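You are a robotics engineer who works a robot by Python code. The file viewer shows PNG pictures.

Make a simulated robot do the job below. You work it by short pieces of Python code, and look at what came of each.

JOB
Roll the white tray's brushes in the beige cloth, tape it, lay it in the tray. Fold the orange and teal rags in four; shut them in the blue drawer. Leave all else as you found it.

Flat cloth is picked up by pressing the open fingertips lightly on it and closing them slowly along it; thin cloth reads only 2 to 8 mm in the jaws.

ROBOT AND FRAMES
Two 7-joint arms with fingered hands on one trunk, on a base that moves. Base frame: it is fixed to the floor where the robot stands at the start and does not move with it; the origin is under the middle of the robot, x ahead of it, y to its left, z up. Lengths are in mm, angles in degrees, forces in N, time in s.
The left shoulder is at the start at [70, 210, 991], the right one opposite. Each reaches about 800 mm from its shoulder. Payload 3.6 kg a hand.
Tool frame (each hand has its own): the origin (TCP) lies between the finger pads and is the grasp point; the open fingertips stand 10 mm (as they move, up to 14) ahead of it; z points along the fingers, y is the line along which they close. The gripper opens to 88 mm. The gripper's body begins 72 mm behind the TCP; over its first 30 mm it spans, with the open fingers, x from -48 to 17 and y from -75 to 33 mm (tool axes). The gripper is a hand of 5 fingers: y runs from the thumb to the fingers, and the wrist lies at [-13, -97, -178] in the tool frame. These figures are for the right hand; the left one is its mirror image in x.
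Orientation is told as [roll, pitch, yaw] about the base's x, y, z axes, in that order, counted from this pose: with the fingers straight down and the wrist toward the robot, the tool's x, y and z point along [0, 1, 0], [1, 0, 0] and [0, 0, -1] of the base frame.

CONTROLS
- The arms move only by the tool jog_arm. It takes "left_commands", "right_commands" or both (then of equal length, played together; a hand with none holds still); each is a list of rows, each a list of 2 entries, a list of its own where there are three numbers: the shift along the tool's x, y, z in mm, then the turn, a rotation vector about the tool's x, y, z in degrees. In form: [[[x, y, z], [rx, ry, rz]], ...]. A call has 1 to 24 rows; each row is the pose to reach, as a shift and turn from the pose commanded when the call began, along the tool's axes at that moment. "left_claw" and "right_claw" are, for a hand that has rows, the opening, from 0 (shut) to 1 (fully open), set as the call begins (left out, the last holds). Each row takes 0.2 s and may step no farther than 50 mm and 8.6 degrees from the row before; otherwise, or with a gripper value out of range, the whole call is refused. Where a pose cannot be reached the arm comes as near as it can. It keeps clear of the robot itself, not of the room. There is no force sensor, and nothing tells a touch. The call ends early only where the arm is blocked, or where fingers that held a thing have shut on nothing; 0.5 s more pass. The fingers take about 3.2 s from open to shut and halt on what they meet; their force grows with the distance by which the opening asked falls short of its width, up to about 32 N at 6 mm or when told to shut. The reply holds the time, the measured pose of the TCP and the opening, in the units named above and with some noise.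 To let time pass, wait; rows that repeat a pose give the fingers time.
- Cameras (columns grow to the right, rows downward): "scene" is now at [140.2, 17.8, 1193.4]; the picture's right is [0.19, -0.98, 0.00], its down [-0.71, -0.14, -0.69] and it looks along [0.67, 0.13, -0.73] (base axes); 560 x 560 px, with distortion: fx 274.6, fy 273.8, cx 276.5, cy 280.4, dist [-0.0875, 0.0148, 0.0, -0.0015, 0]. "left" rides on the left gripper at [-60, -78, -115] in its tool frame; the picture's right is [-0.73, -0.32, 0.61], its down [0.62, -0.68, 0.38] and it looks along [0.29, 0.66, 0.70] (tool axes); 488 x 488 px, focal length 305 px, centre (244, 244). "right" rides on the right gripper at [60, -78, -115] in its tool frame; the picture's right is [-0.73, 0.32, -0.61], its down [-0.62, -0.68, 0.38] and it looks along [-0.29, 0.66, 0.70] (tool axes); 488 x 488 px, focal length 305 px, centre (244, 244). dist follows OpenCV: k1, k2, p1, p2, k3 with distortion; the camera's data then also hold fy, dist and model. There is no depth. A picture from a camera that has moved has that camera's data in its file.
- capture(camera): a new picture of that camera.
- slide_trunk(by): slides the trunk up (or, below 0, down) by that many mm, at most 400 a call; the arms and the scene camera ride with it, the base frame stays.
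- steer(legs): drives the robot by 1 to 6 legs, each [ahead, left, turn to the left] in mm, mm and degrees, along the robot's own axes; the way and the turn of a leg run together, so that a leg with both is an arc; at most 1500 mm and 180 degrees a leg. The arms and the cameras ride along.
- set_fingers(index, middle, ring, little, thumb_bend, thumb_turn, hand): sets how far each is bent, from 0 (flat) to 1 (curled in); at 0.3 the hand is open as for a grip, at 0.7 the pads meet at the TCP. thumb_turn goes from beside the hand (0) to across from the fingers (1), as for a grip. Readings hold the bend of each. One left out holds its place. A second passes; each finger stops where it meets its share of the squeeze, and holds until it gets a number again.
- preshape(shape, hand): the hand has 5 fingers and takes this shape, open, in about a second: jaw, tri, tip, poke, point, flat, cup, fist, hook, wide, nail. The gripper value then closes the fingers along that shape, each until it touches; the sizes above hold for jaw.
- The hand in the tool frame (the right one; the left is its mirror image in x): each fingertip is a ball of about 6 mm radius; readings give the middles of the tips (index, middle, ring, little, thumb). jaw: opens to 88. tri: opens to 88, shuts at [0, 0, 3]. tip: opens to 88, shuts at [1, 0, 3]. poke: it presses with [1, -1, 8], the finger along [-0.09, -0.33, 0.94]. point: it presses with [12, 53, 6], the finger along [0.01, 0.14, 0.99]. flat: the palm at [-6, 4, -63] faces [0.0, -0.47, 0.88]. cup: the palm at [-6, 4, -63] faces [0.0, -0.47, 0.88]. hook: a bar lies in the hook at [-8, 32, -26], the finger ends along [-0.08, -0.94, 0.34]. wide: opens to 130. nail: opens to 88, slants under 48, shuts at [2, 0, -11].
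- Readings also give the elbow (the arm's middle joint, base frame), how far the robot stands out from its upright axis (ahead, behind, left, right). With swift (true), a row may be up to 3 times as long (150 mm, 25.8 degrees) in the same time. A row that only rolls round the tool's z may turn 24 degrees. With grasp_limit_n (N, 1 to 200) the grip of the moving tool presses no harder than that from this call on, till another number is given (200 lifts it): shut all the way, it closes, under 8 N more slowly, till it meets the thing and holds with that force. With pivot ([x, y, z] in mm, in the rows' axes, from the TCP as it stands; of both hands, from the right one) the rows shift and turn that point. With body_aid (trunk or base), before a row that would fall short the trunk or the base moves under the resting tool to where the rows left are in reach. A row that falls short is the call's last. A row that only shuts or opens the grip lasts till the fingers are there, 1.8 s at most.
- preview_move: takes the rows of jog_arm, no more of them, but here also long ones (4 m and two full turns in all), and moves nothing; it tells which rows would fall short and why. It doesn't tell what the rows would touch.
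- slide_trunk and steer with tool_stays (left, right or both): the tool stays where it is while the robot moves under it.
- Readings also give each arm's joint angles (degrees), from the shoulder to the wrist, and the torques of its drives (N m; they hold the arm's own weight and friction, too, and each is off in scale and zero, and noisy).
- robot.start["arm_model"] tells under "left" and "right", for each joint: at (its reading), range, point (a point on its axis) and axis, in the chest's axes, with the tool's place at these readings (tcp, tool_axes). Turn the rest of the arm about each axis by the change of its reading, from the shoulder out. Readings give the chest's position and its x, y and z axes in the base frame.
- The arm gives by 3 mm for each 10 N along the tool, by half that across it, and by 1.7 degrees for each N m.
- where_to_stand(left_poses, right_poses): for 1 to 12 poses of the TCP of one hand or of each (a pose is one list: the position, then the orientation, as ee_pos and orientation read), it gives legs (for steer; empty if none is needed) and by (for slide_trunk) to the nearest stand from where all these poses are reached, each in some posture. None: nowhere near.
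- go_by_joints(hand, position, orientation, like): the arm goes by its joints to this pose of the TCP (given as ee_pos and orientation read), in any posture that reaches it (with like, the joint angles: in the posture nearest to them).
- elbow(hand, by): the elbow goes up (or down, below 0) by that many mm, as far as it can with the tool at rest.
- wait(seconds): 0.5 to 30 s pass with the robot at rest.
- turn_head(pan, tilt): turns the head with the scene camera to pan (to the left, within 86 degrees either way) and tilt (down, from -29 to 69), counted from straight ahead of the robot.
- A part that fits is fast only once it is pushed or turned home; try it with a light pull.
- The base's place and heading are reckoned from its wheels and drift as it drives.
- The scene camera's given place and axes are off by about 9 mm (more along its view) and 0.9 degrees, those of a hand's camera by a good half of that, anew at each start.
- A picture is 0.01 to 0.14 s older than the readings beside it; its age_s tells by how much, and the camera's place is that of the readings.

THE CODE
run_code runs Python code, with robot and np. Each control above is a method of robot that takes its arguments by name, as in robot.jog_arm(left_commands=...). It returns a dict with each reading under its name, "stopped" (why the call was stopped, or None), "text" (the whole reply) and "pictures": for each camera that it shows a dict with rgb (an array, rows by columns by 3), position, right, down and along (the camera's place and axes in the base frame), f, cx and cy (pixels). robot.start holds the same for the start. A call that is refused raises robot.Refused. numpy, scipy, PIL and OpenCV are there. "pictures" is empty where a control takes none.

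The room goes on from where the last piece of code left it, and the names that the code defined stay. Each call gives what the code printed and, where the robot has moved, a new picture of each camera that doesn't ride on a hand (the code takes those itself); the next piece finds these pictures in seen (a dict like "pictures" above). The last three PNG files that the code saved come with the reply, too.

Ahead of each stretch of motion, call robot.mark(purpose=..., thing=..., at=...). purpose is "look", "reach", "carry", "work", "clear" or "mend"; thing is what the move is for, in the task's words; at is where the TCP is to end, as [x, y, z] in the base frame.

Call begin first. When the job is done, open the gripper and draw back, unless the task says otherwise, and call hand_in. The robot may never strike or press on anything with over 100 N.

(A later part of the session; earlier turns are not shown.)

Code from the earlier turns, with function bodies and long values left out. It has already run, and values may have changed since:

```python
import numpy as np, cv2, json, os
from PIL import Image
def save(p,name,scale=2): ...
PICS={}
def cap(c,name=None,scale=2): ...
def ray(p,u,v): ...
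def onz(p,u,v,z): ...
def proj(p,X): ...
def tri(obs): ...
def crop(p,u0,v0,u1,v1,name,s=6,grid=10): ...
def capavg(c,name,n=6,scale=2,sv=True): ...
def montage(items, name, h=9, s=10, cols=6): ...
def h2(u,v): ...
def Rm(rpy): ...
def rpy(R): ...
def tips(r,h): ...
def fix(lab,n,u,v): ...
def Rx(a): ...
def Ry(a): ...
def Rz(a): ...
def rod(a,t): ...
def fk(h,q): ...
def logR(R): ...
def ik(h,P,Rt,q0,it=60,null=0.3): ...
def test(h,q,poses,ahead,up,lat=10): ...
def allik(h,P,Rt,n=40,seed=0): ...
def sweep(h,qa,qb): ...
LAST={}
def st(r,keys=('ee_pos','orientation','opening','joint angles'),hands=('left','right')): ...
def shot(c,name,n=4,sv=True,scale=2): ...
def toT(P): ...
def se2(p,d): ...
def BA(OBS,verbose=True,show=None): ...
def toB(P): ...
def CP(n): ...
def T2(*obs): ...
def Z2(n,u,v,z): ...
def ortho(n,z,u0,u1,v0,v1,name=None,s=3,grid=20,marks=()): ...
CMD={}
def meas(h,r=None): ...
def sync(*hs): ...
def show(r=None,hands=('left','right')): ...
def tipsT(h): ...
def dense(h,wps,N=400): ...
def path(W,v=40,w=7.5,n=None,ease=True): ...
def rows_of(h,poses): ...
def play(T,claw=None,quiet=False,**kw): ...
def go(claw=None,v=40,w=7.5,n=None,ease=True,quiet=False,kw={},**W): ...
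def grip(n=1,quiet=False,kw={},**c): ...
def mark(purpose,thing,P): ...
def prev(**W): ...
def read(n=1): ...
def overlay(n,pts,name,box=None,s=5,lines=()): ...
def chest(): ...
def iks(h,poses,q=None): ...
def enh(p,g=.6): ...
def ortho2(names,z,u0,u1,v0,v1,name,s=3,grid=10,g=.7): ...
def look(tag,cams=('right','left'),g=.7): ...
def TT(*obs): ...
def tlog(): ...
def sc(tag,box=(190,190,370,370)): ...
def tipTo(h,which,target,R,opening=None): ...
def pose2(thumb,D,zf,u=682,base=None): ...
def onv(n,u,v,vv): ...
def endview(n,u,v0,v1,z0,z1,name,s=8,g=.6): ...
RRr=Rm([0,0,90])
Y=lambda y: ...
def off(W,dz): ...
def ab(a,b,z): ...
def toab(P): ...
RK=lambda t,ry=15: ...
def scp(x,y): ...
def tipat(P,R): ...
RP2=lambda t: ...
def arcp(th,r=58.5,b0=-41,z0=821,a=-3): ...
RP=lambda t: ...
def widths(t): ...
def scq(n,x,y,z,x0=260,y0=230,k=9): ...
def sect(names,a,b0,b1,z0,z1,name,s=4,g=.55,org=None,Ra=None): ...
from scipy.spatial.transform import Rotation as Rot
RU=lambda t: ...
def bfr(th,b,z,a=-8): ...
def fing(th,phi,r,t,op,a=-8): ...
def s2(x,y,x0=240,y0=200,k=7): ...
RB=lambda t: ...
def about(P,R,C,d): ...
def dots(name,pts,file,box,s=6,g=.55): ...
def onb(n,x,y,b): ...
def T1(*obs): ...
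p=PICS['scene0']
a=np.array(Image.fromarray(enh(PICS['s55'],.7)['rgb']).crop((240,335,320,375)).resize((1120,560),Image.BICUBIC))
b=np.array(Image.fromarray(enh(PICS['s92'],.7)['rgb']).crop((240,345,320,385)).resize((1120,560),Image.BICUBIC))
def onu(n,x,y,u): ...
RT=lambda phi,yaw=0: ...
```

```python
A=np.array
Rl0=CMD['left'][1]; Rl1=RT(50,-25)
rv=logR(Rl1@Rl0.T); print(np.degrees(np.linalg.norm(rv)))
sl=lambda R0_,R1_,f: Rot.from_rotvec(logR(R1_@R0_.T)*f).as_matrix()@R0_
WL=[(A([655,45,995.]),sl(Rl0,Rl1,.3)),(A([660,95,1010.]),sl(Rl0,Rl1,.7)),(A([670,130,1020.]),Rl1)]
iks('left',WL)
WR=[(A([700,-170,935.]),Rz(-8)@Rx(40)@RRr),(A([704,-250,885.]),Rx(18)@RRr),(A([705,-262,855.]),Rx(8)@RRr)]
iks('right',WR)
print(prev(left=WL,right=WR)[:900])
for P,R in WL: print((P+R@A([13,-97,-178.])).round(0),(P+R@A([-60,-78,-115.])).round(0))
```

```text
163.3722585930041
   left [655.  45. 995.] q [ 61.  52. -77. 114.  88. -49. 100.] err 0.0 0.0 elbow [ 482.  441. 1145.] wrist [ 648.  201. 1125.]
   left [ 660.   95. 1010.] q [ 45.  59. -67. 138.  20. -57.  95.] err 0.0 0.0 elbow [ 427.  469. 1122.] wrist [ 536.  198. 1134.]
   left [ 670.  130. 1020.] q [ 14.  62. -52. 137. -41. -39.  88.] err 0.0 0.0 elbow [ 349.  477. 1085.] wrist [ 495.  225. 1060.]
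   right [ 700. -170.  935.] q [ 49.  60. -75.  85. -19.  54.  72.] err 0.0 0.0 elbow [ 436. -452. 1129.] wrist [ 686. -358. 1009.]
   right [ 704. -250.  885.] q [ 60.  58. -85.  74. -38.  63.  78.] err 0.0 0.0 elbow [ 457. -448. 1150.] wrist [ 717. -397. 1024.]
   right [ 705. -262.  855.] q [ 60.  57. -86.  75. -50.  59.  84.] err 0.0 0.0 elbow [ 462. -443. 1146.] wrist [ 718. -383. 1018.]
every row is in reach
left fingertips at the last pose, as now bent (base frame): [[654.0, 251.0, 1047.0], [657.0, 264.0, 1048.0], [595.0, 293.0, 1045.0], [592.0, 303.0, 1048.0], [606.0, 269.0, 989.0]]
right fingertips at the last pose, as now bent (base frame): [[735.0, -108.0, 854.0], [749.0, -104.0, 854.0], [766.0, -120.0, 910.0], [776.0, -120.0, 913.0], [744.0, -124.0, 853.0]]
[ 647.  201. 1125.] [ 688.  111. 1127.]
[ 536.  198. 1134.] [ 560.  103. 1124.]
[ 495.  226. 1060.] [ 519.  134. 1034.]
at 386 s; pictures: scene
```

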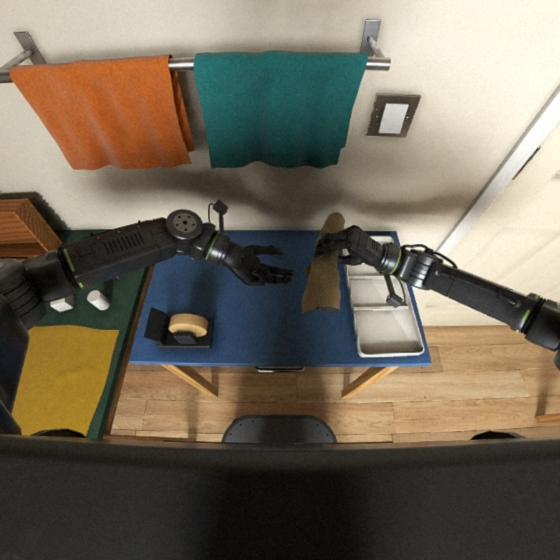

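```python
WL=[(A([658,48,995.]),sl(Rl0,Rl1,.3)),(A([685,100,1008.]),sl(Rl0,Rl1,.7)),(A([725,150,1015.]),Rl1)]
mark('carry','roll of brushes',WR[-1][0])
go(left=WL,right=WR,n=24)
look('93',['right','left']); sc(93,(280,200,440,380))
```

```text
t 391.2 stopped None
  left [ 724.3  150.1 1015.3] [  0.  -49.9 -25.2] open 65.0 err [-0.7  0.1  0.3] q [ 61  66 -98 128 -47 -45 114]
  right [ 704.2 -262.7  855.8] [ 0.3 -8.1 89.8] open 10.1 err [-0.8 -0.7  0.8] q [  69   57 -101   75  -40   55   80]
at 391 s; pictures: scene, r93.png, l93.png, c1.png
```

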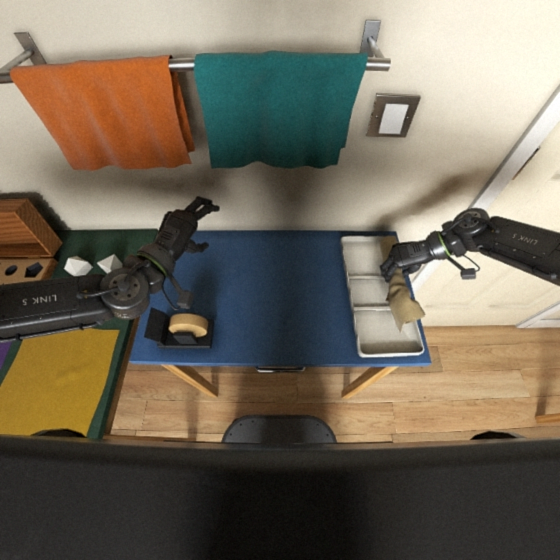

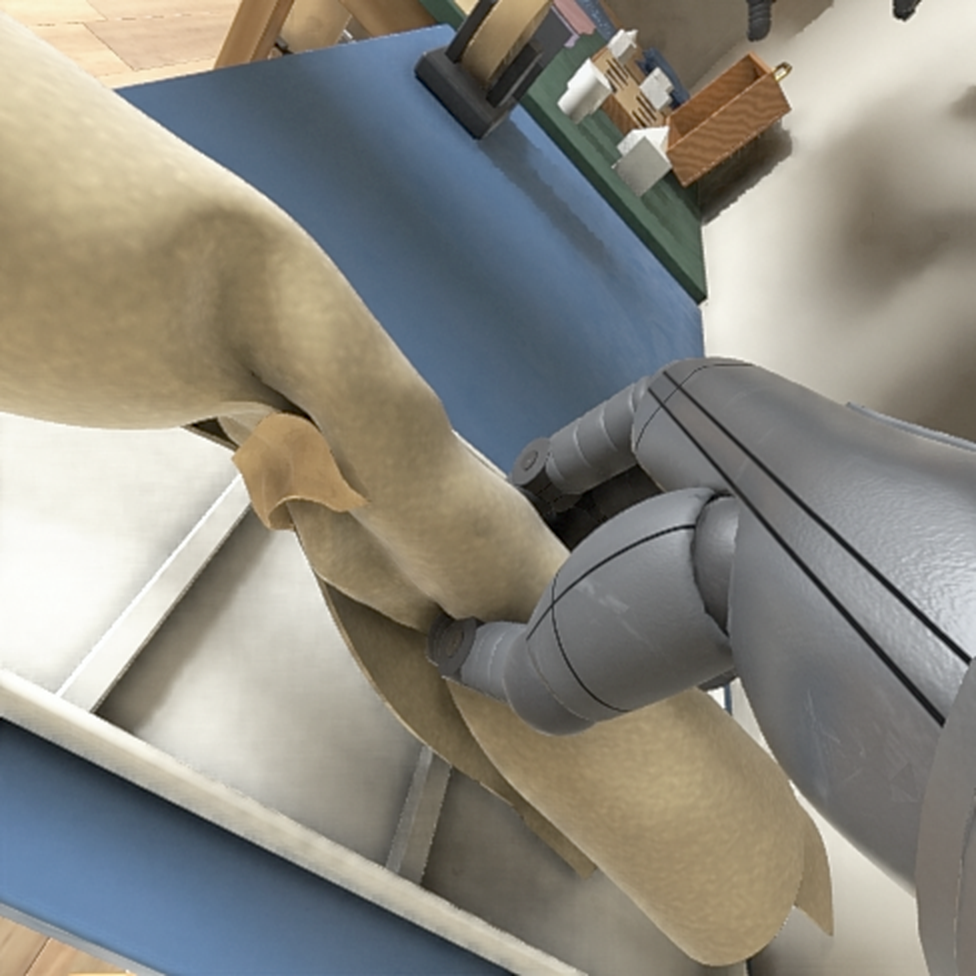

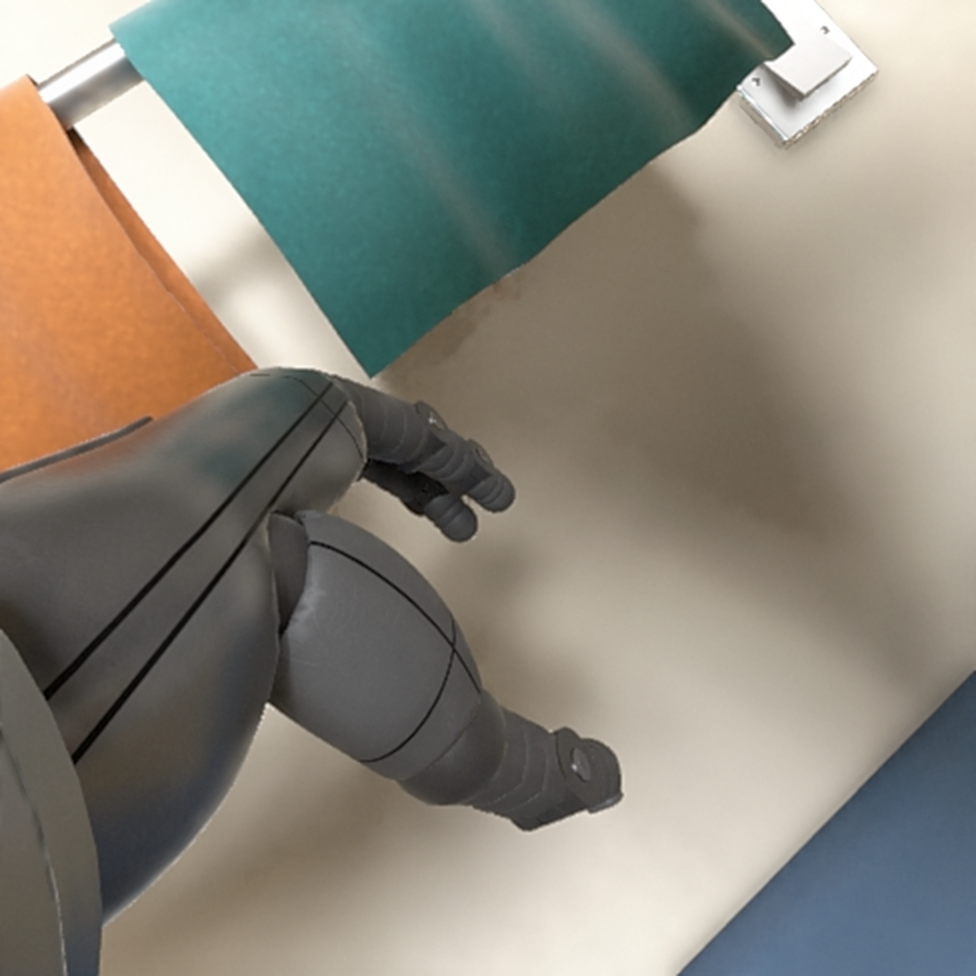

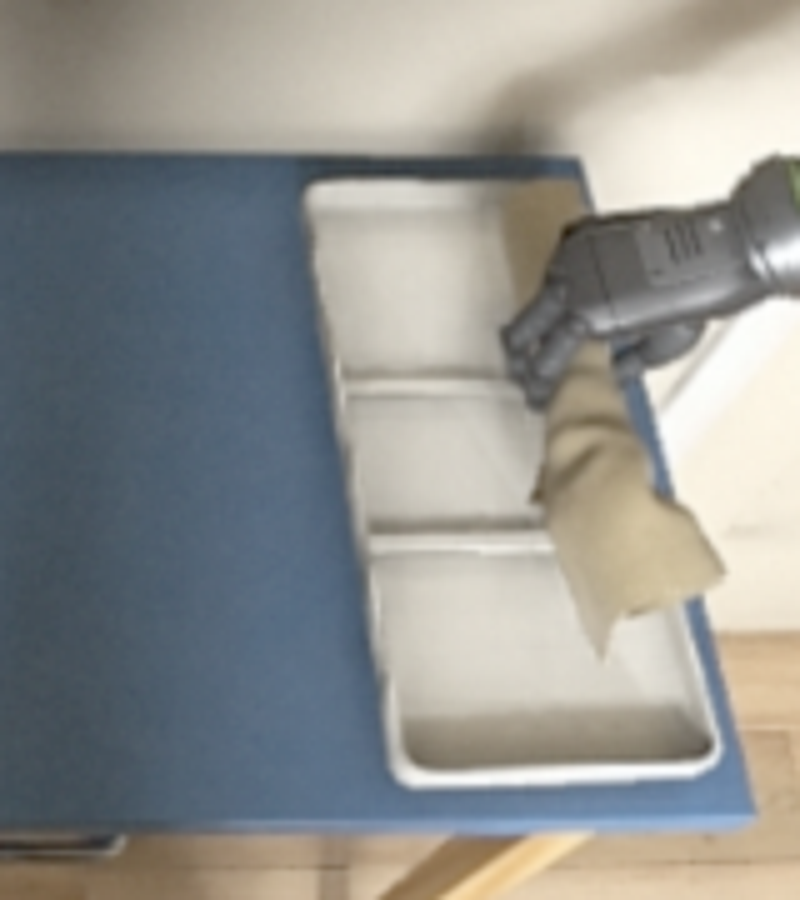

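```python
P1=A([704,-234,819.]); R1=Rx(1)@RRr
mark('carry','roll of brushes',P1)
go(right=[(A([704,-259,840.]),Rx(6)@RRr),(A([704,-246,825.]),Rx(3)@RRr),(P1,R1)],n=8)
shot('right','r94',sv=False); save(enh(PICS['r94']),'r94.png'); sc(94,(280,200,440,380))
```

```text
t 393.1 stopped None
  right [ 703.2 -234.2  819.8] [ 0.2 -1.2 89.9] open 10.1 err [-0.8 -0.2  0.8] q [  71   52 -108   77  -47   46   87]
at 393 s; pictures: scene, r94.png, c1.png
```

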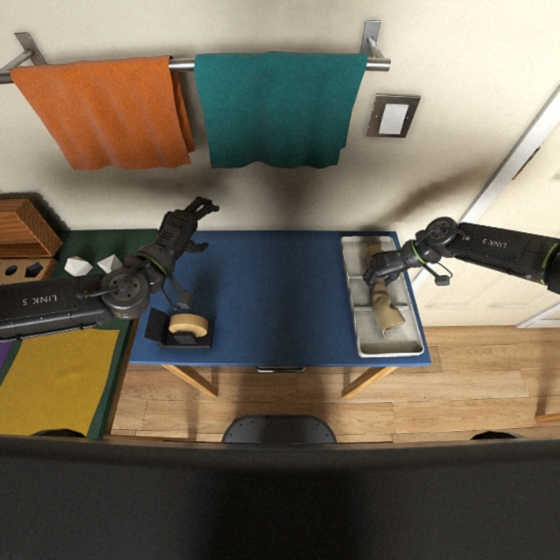

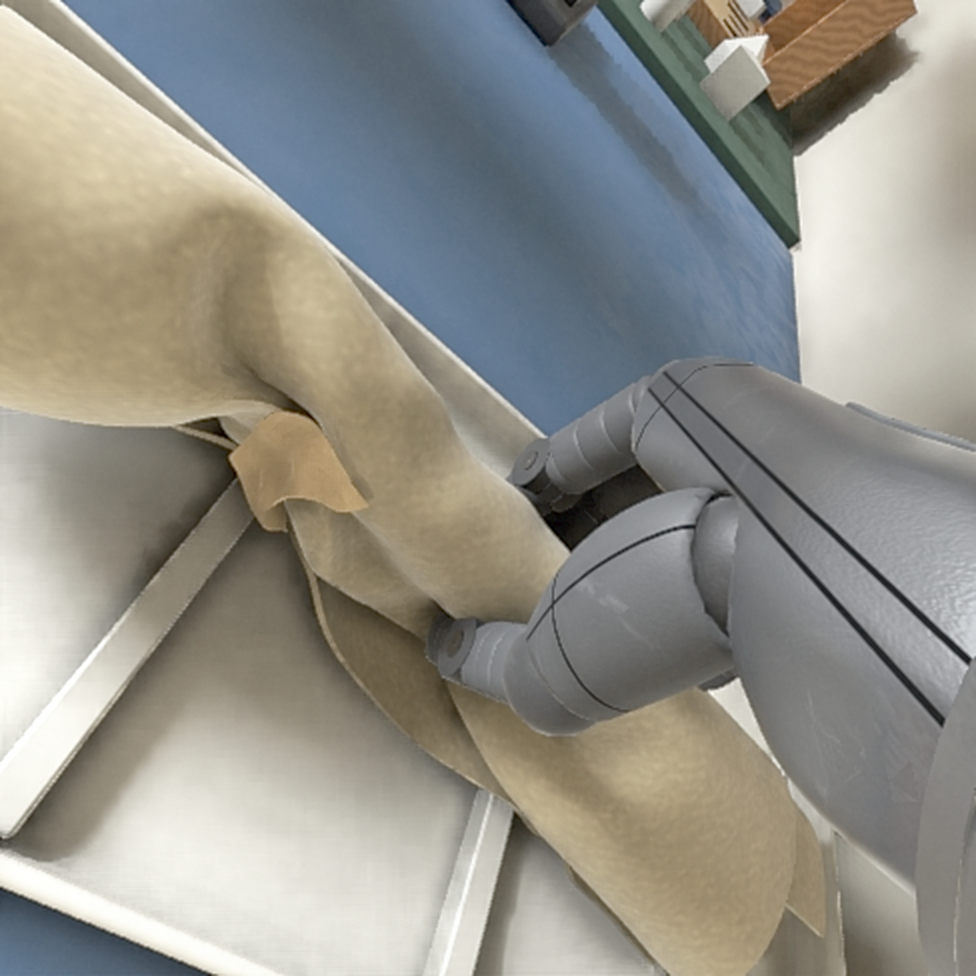

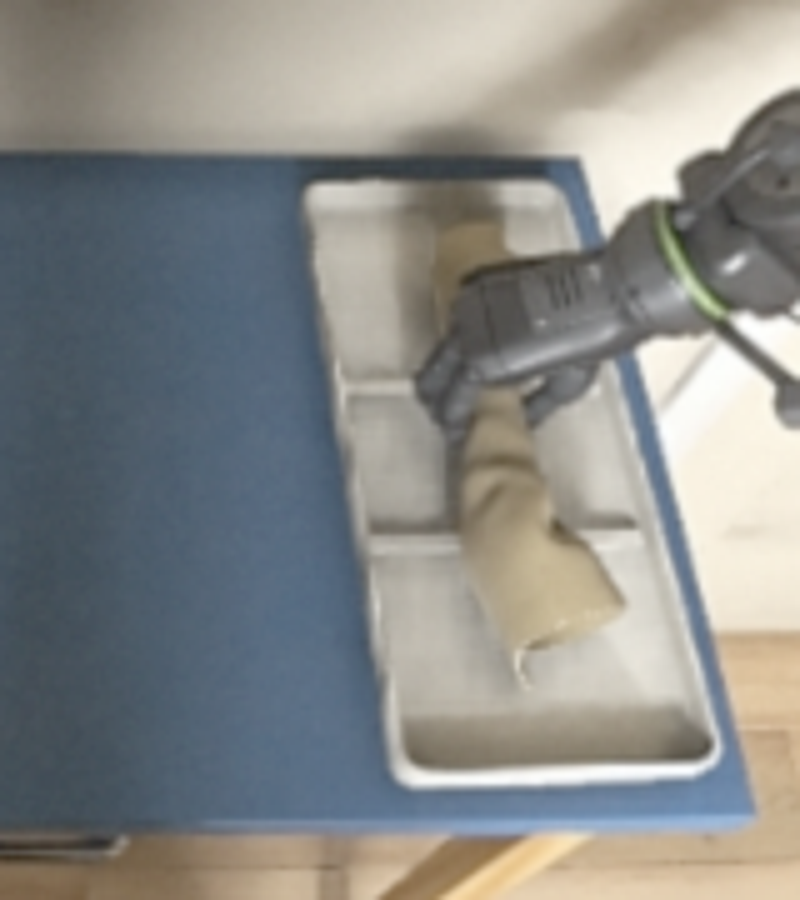

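```python
P2=A([700,-238,915.])
mark('clear','roll of brushes',P2)
grip(right=64)
shot('right','r95',sv=False); save(enh(PICS['r95']),'r95.png')
go(right=[(A([704,-235,860.]),R1),(P2,Rz(-5)@R1)],n=7)
look('96',['right']); sc(96,(280,200,440,380))
```

```text
t 394.5 stopped None
  right [ 703.3 -234.4  819.9] [ 0.2 -1.3 89.8] open 62.6 err [-0.7 -0.4  0.9] q [  71   52 -108   77  -47   46   87]
t 398.5 stopped None
  right [ 699.7 -238.1  915.6] [ 0.  -1.  84.9] open 62.6 err [-0.3 -0.1  0.6] q [  84   62 -110   93  -53   48  104]
at 399 s; pictures: scene, r95.png, r96.png, c1.png
```

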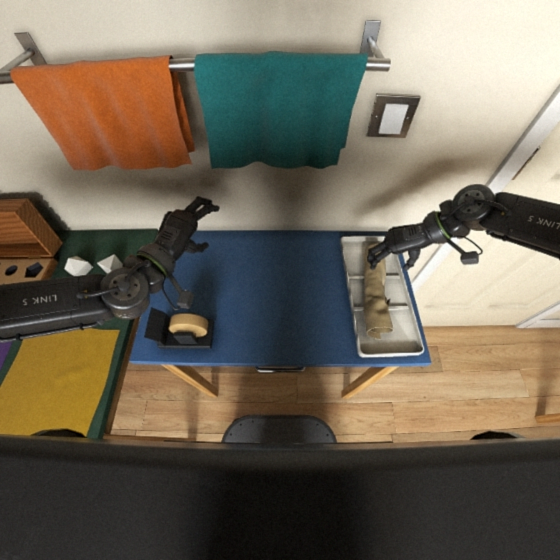

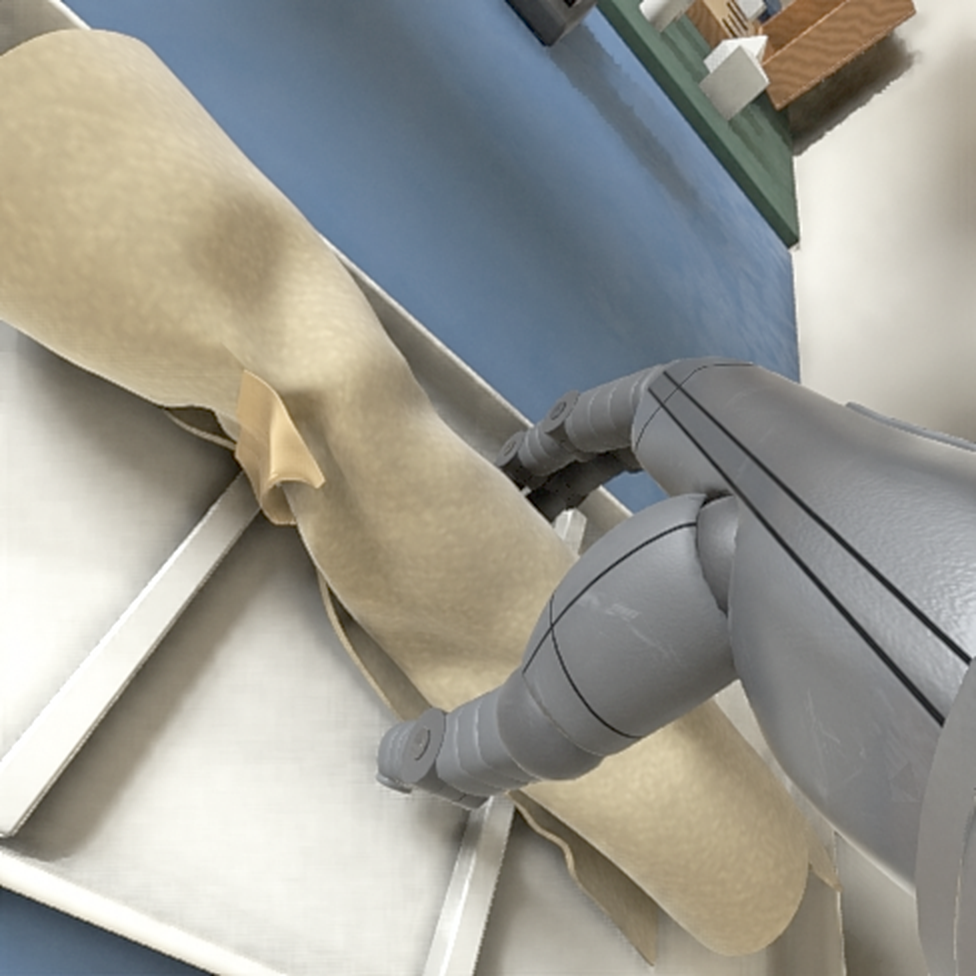

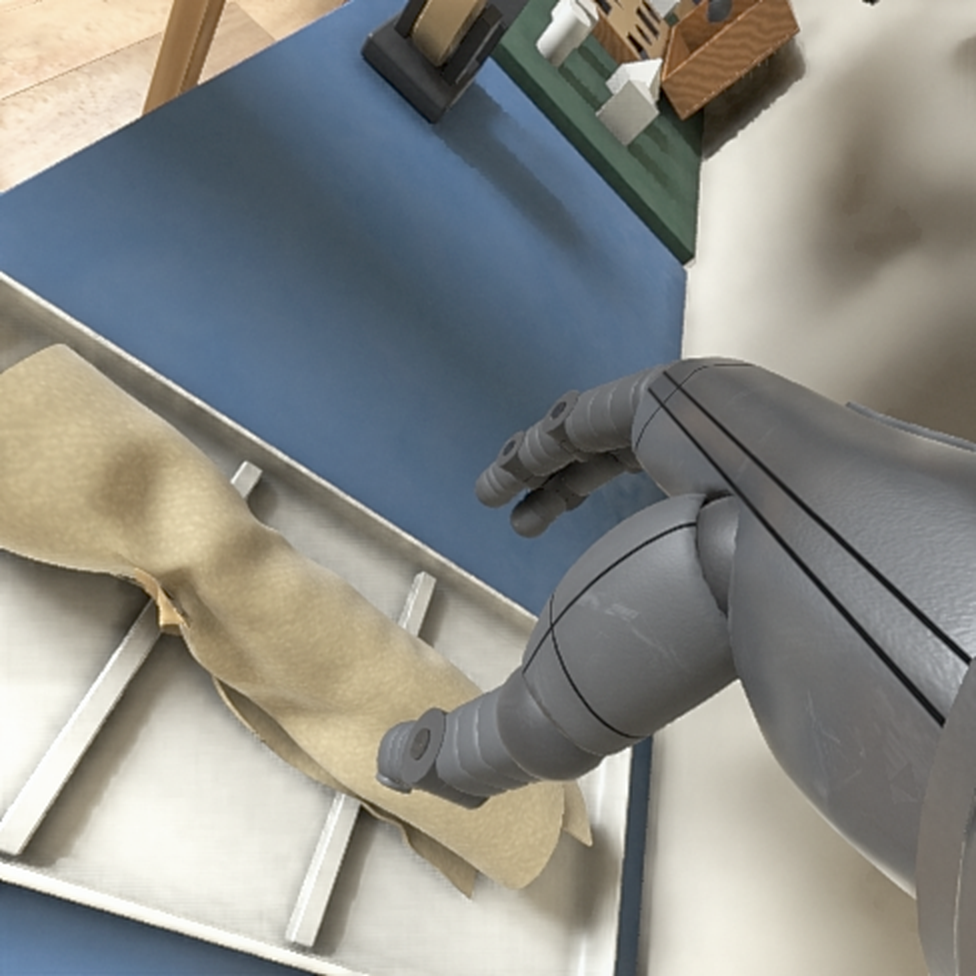

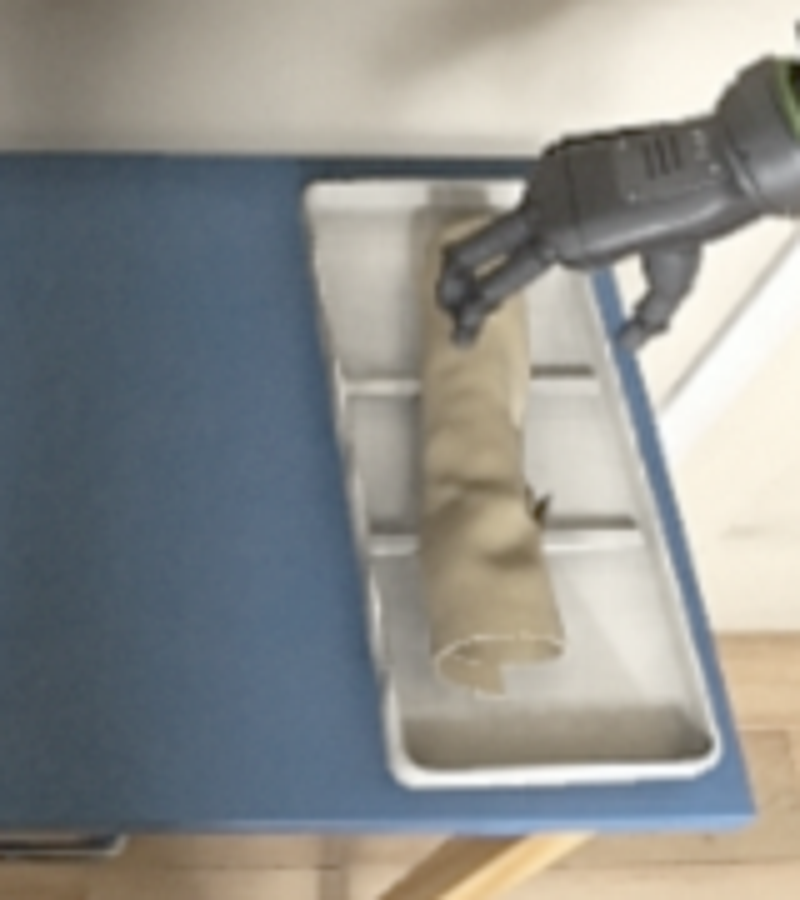

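```python
shot('right','r96',n=10,sv=False); shot('scene','s96',n=10,sv=False)
ims=[np.array(Image.fromarray(enh(PICS[n],.9)['rgb']).crop(b).resize((700,700),Image.BICUBIC)) for n,b in (('r94',(90,175,200,285)),('r95',(90,175,200,285)))]
ims2=[np.array(Image.fromarray(enh(PICS[n],.9)['rgb']).crop(b).resize((700,700),Image.BICUBIC)) for n,b in (('r96',(45,265,115,335)),('s96',(365,280,405,320)))]
Image.fromarray(np.vstack([np.hstack(ims),np.hstack(ims2)])).save('c1.png')
```

```text
at 399 s; pictures: c1.png
```

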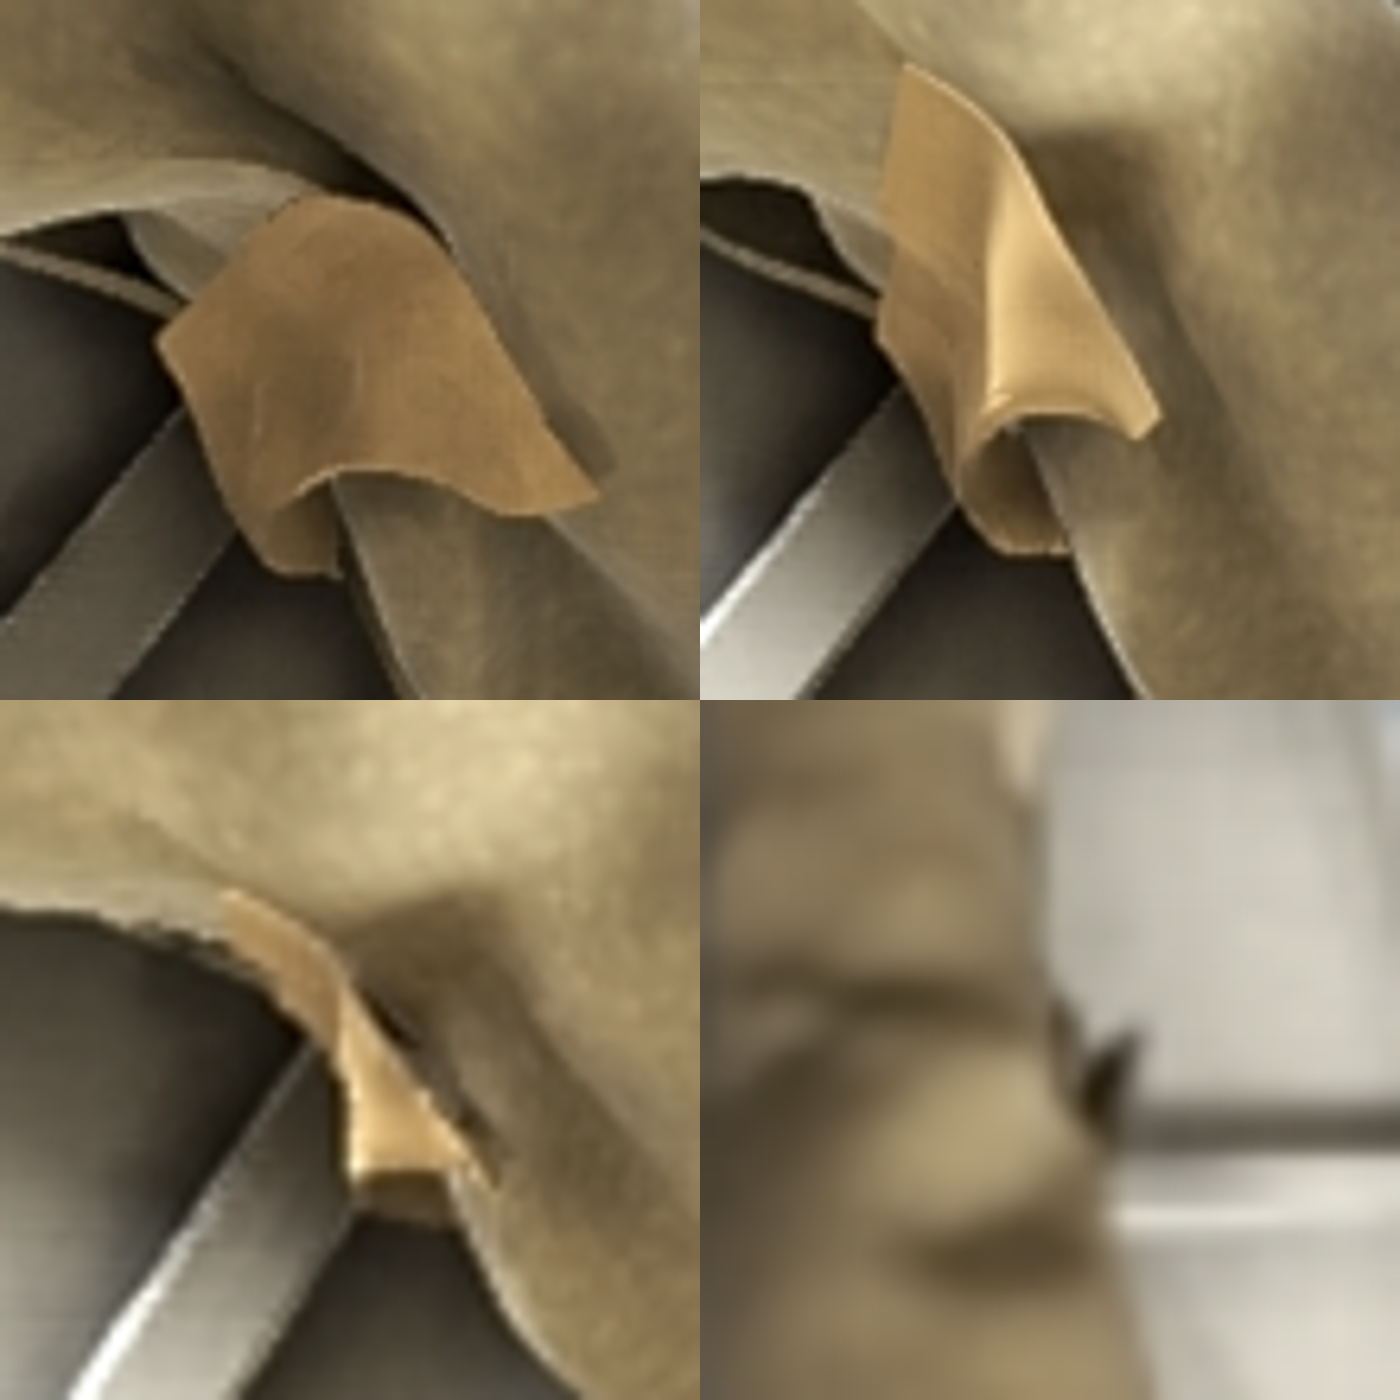

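```python
for lab,a,b in [('near corner',(121.7,184.7),(67,283.5)),('far corner',(161.8,239.7),(94,313)),('apex',(129.6,251.5),(80,315)),('apex top',(135.5,240),(80,311.5)),('end mid',(140,198),(79,290.5))]:
    print(lab,T1(('r95',*a),('r96',*b)))
print('scene apex',[onz(CP('s96'),365+(1145-700)/17.5-.5,280+(1030-700)/17.5-.5,z).round(0) for z in (815,825,835)])
ortho2(['r95','r96','s96'],832,560,830,-320,-160,'c1.png',s=3)
```

```text
near corner (array([ 631. , -245.7,  851.2]), [0.2, 0.2])
far corner (array([ 652.1, -252.7,  850.1]), [0.6, 0.6])
apex (array([ 647.6, -249.7,  826. ]), [0.1, 0.1])
apex top (array([ 646. , -251.7,  838.4]), [0.4, 0.4])
end mid (array([ 638.2, -246.6,  852.8]), [0.2, 0.2])
scene apex [array([ 668., -268.,  815.]), array([ 663., -263.,  825.]), array([ 658., -259.,  835.])]
at 399 s; pictures: c1.png
```

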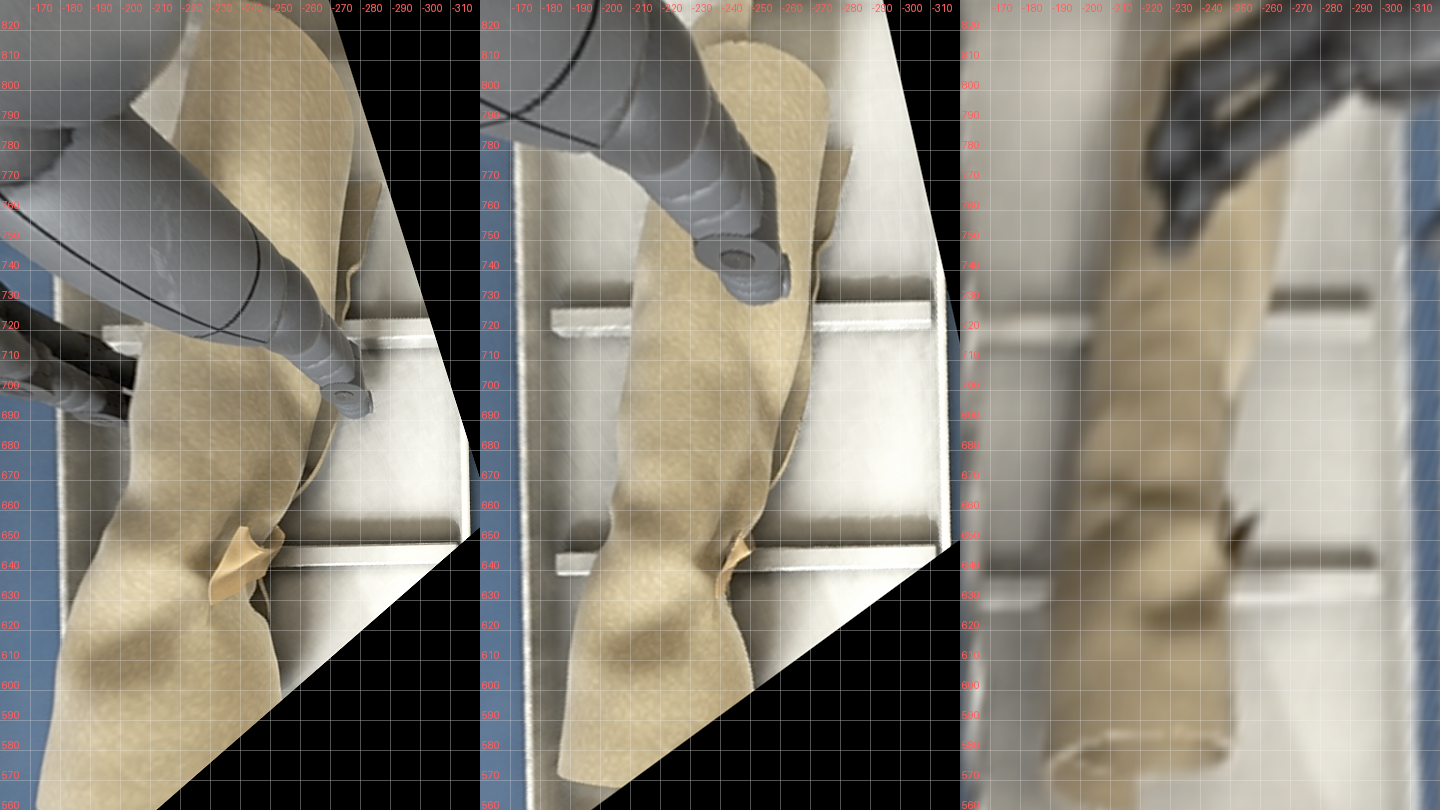

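```python
pts=[('n',(631,-245.7,851.2)),('f',(652.1,-252.7,850.1)),('ap',(647.6,-249.7,826)),('at',(646,-251.7,838.4)),('m',(638.2,-246.6,852.8))]
dots('s96',pts,'c1.png',(355,270,415,345),s=12,g=.8)
sect(['r95','r96','s96'],0,-60,40,795,875,'c2.png',s=5,org=A([642,-230,0.]),Ra=np.eye(3))
print(CP('r95')['position'],CP('r96')['position'])
for n,b in (('r95',(90,160,230,300)),):
    crop(enh(PICS[n],1.0),*b,'c3.png',7,10)
```

```text
[ 643.4 -315.5  938.8] [ 632.8 -313.3 1034.6]
at 399 s; pictures: c1.png, c2.png, c3.png
```

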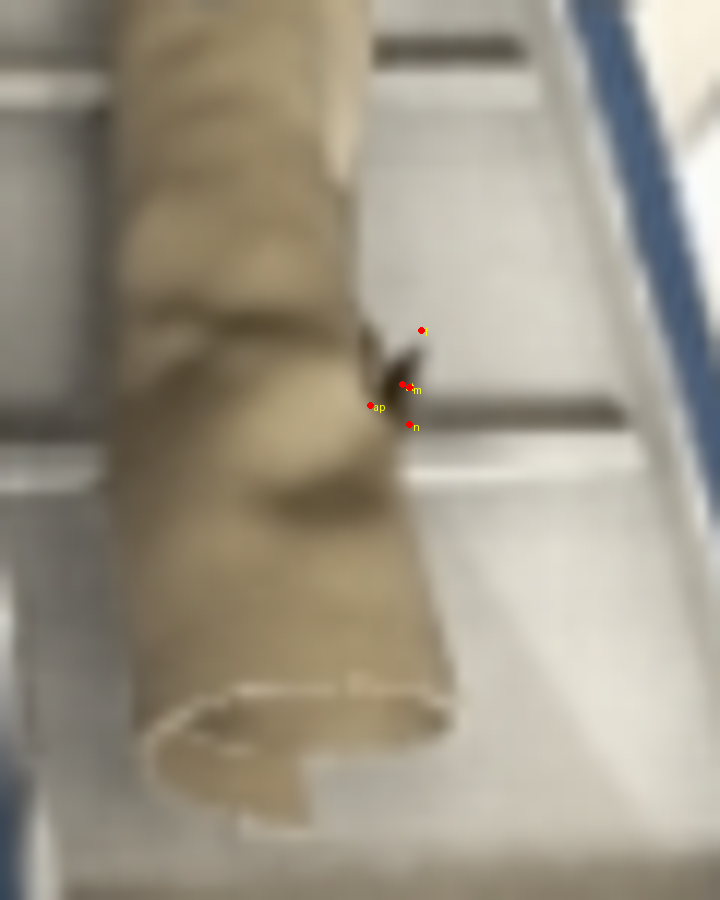

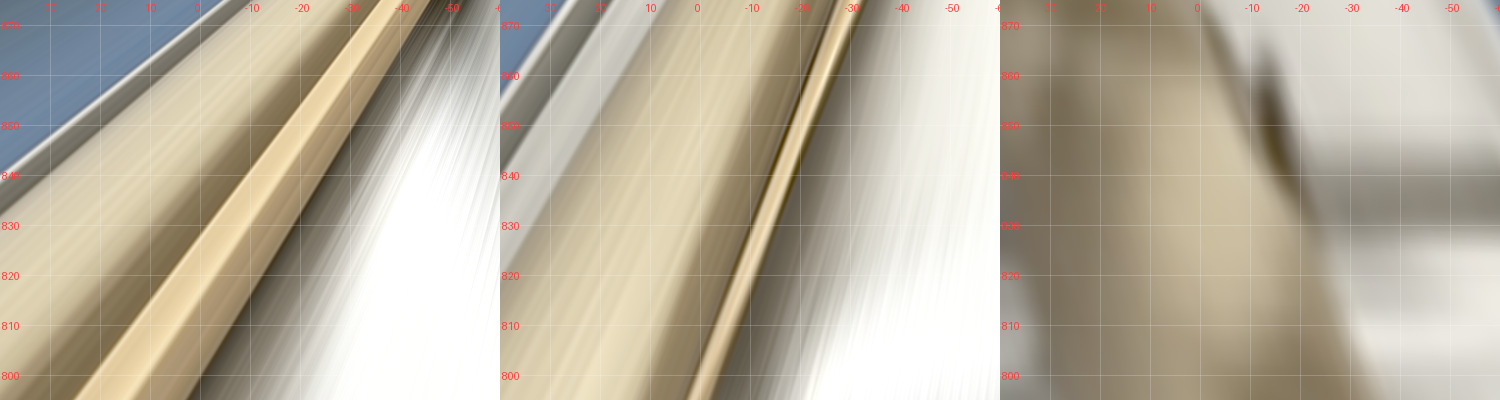

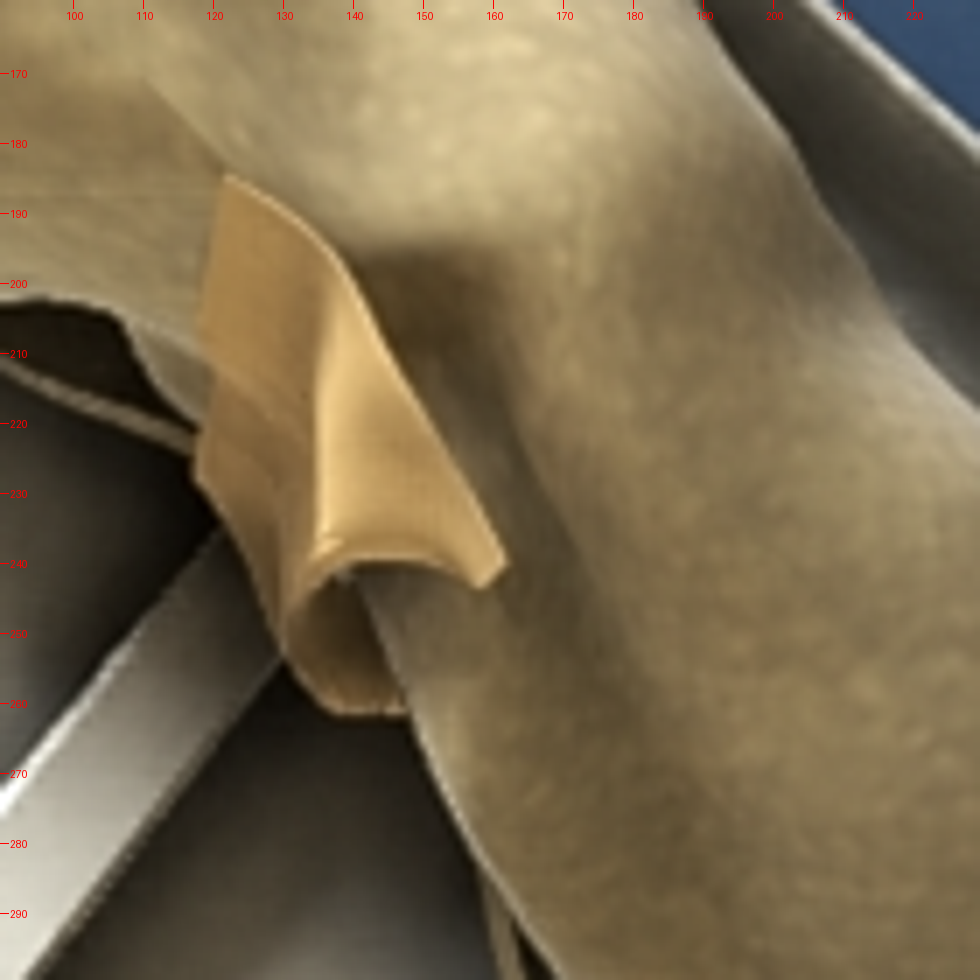

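```python
Pp=A([641,-231,838.]); Rp=Rx(3)@RRr
mark('mend','tape',Pp)
go(right=[(A([646,-233,885.]),Rp),(Pp,Rp)],n=8,claw={'right':72})
shot('right','r97',sv=False); save(enh(PICS['r97'],.8),'r97.png'); print(tipsT('right').round(0))
```

```text
t 400.5 stopped None
  right [ 640.  -231.4  839.2] [ 0.1 -2.9 89.7] open 70.9 err [-1.  -0.4  1.2] q [  73   63 -110   96  -52   40   93]
[[ 634. -189.  838.]
 [ 647. -189.  838.]
 [ 661. -240.  885.]
 [ 670. -242.  890.]
 [ 640. -274.  835.]]
at 400 s; pictures: scene, r97.png
```

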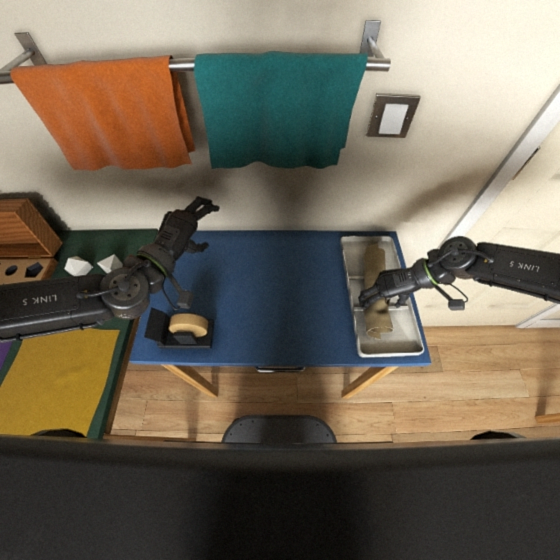

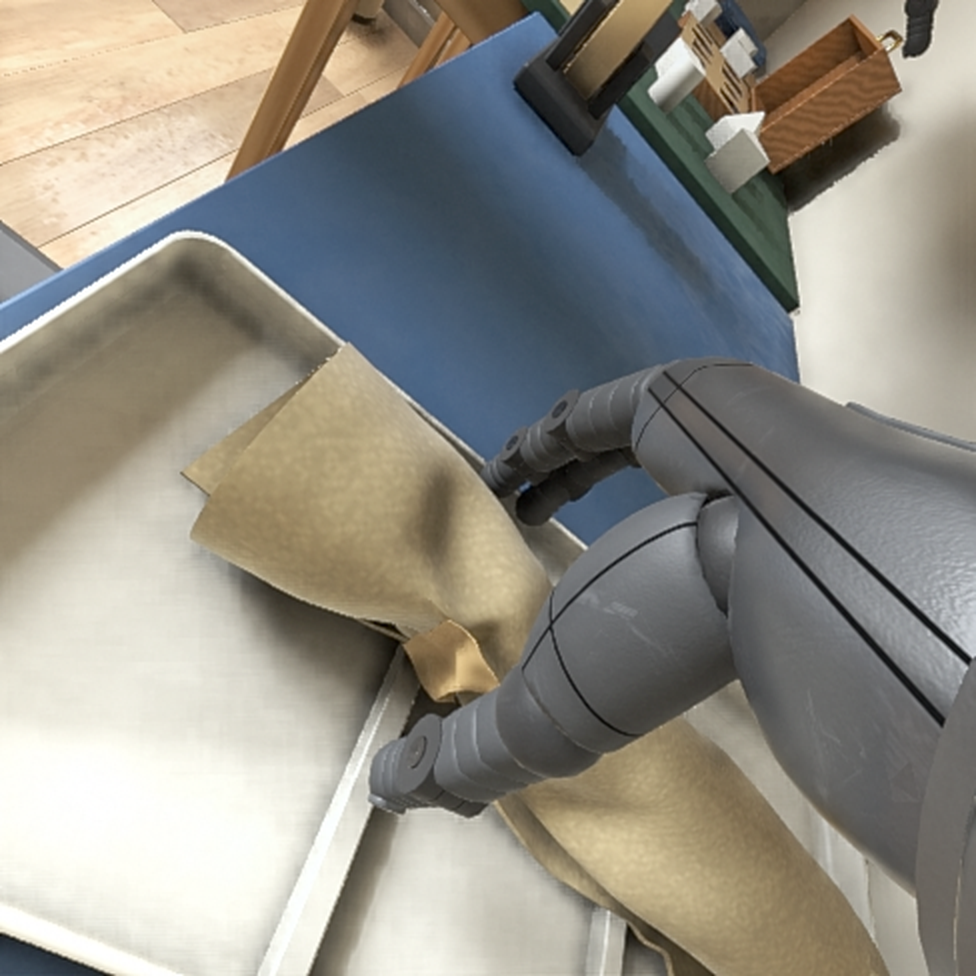

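```python
shot('right','r97',n=10,sv=False)
dots('r97',pts+[('tcp',(640,-231,836))]+[('',(640,v,835)) for v in (-260,-250,-240)],'c1.png',(170,270,290,390),s=8,g=.9)
```

```text
at 400 s; pictures: c1.png
```

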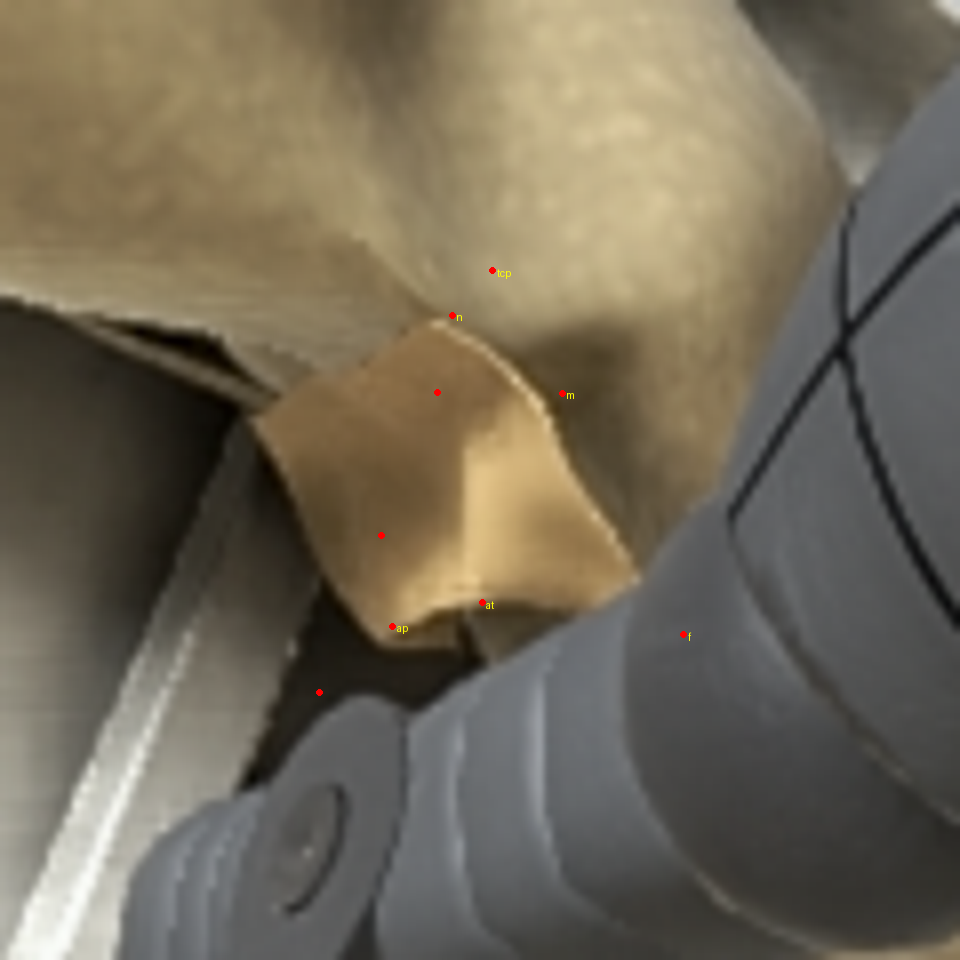

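```python
Pp2=A([643.5,-231,839.])
go(right=[(Pp2,Rp)],n=1,ease=False,claw={'right':0},kw=dict(grasp_limit_n=14))
grip(right=0,n=3)
shot('right','r98',sv=False); save(enh(PICS['r98'],.8),'r98.png'); print(tipsT('right').round(0))
```

```text
t 401.2 stopped None
  right [ 643.  -231.4  839.4] [ 0.1 -2.9 89.7] open 55.4 err [-0.5 -0.4  0.4] q [  73   63 -110   95  -52   40   93]
t 402.6 stopped None
  right [ 642.8 -230.7  840.1] [ 0.1 -2.9 89.6] open 18.2 err [-0.7  0.3  1.1] q [  73   63 -110   95  -52   40   93]
[[ 635. -217.  837.]
 [ 650. -215.  838.]
 [ 664. -240.  886.]
 [ 672. -241.  891.]
 [ 644. -250.  836.]]
at 404 s; pictures: scene, r98.png
```

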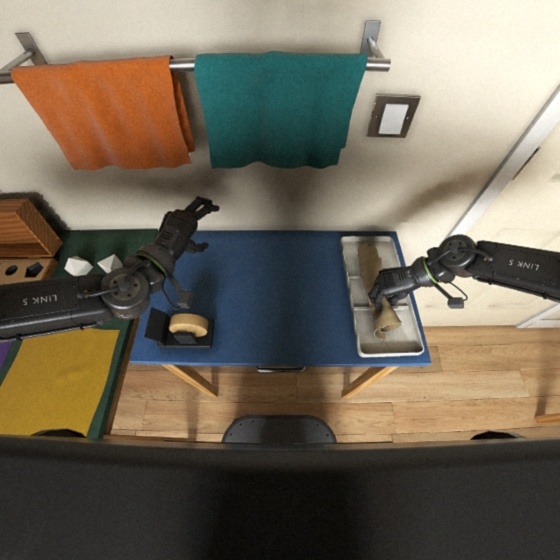

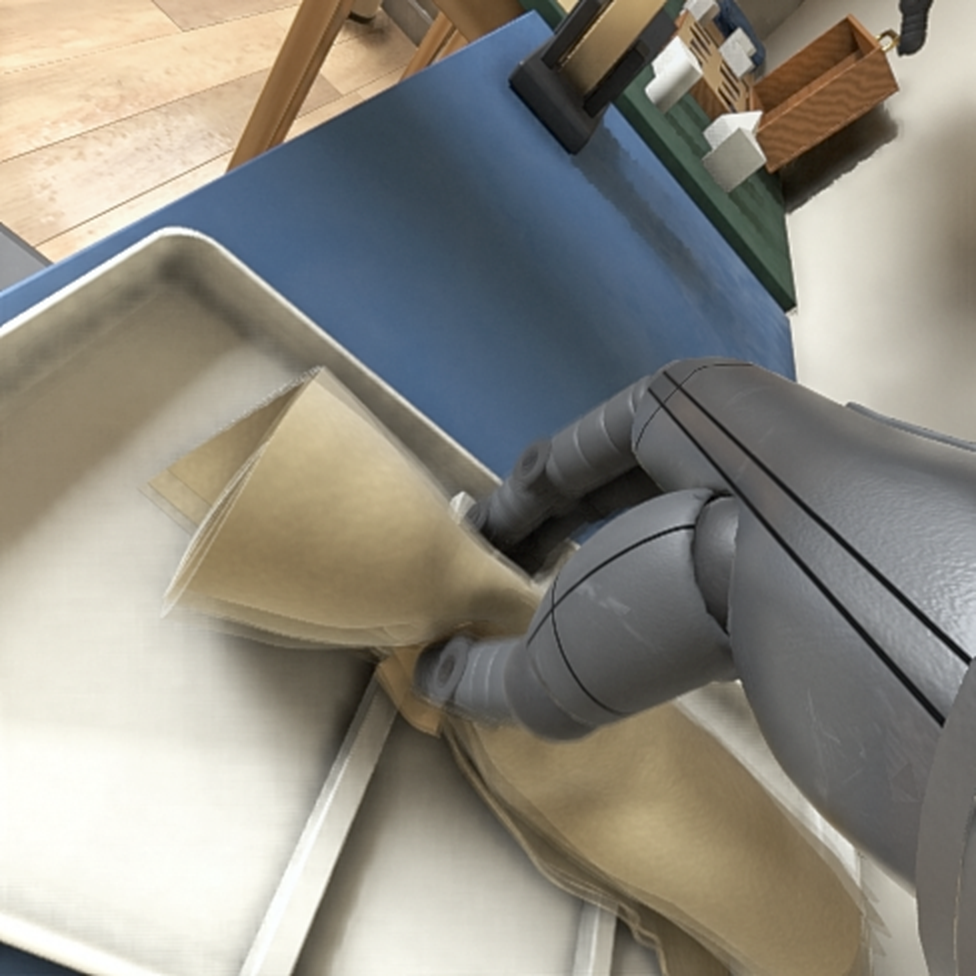

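```python
r=robot.wait(seconds=0.8); show(r,['right']); print(r['right_opening'],r['right_bend'])
LAST.update({k_:v_ for k_,v_ in r.items() if k_ not in('pictures','text')})
shot('right','r98',sv=False); crop(enh(PICS['r98'],.8),60,170,330,440,'c1.png',4,0); print(tipsT('right').round(0))
```

```text
t 405.4 stopped None
  right [ 642.5 -230.4  841. ] [ 0.1 -2.9 89.7] open 4.1 err [-1.   0.6  2. ] q [  73   63 -110   95  -52   40   93]
4.1 [0.69, 0.69, 1.0, 1.0, 0.62, 1.0]
[[ 635. -224.  838.]
 [ 655. -225.  837.]
 [ 663. -237.  896.]
 [ 673. -237.  900.]
 [ 644. -248.  837.]]
at 405 s; pictures: scene, c1.png
```

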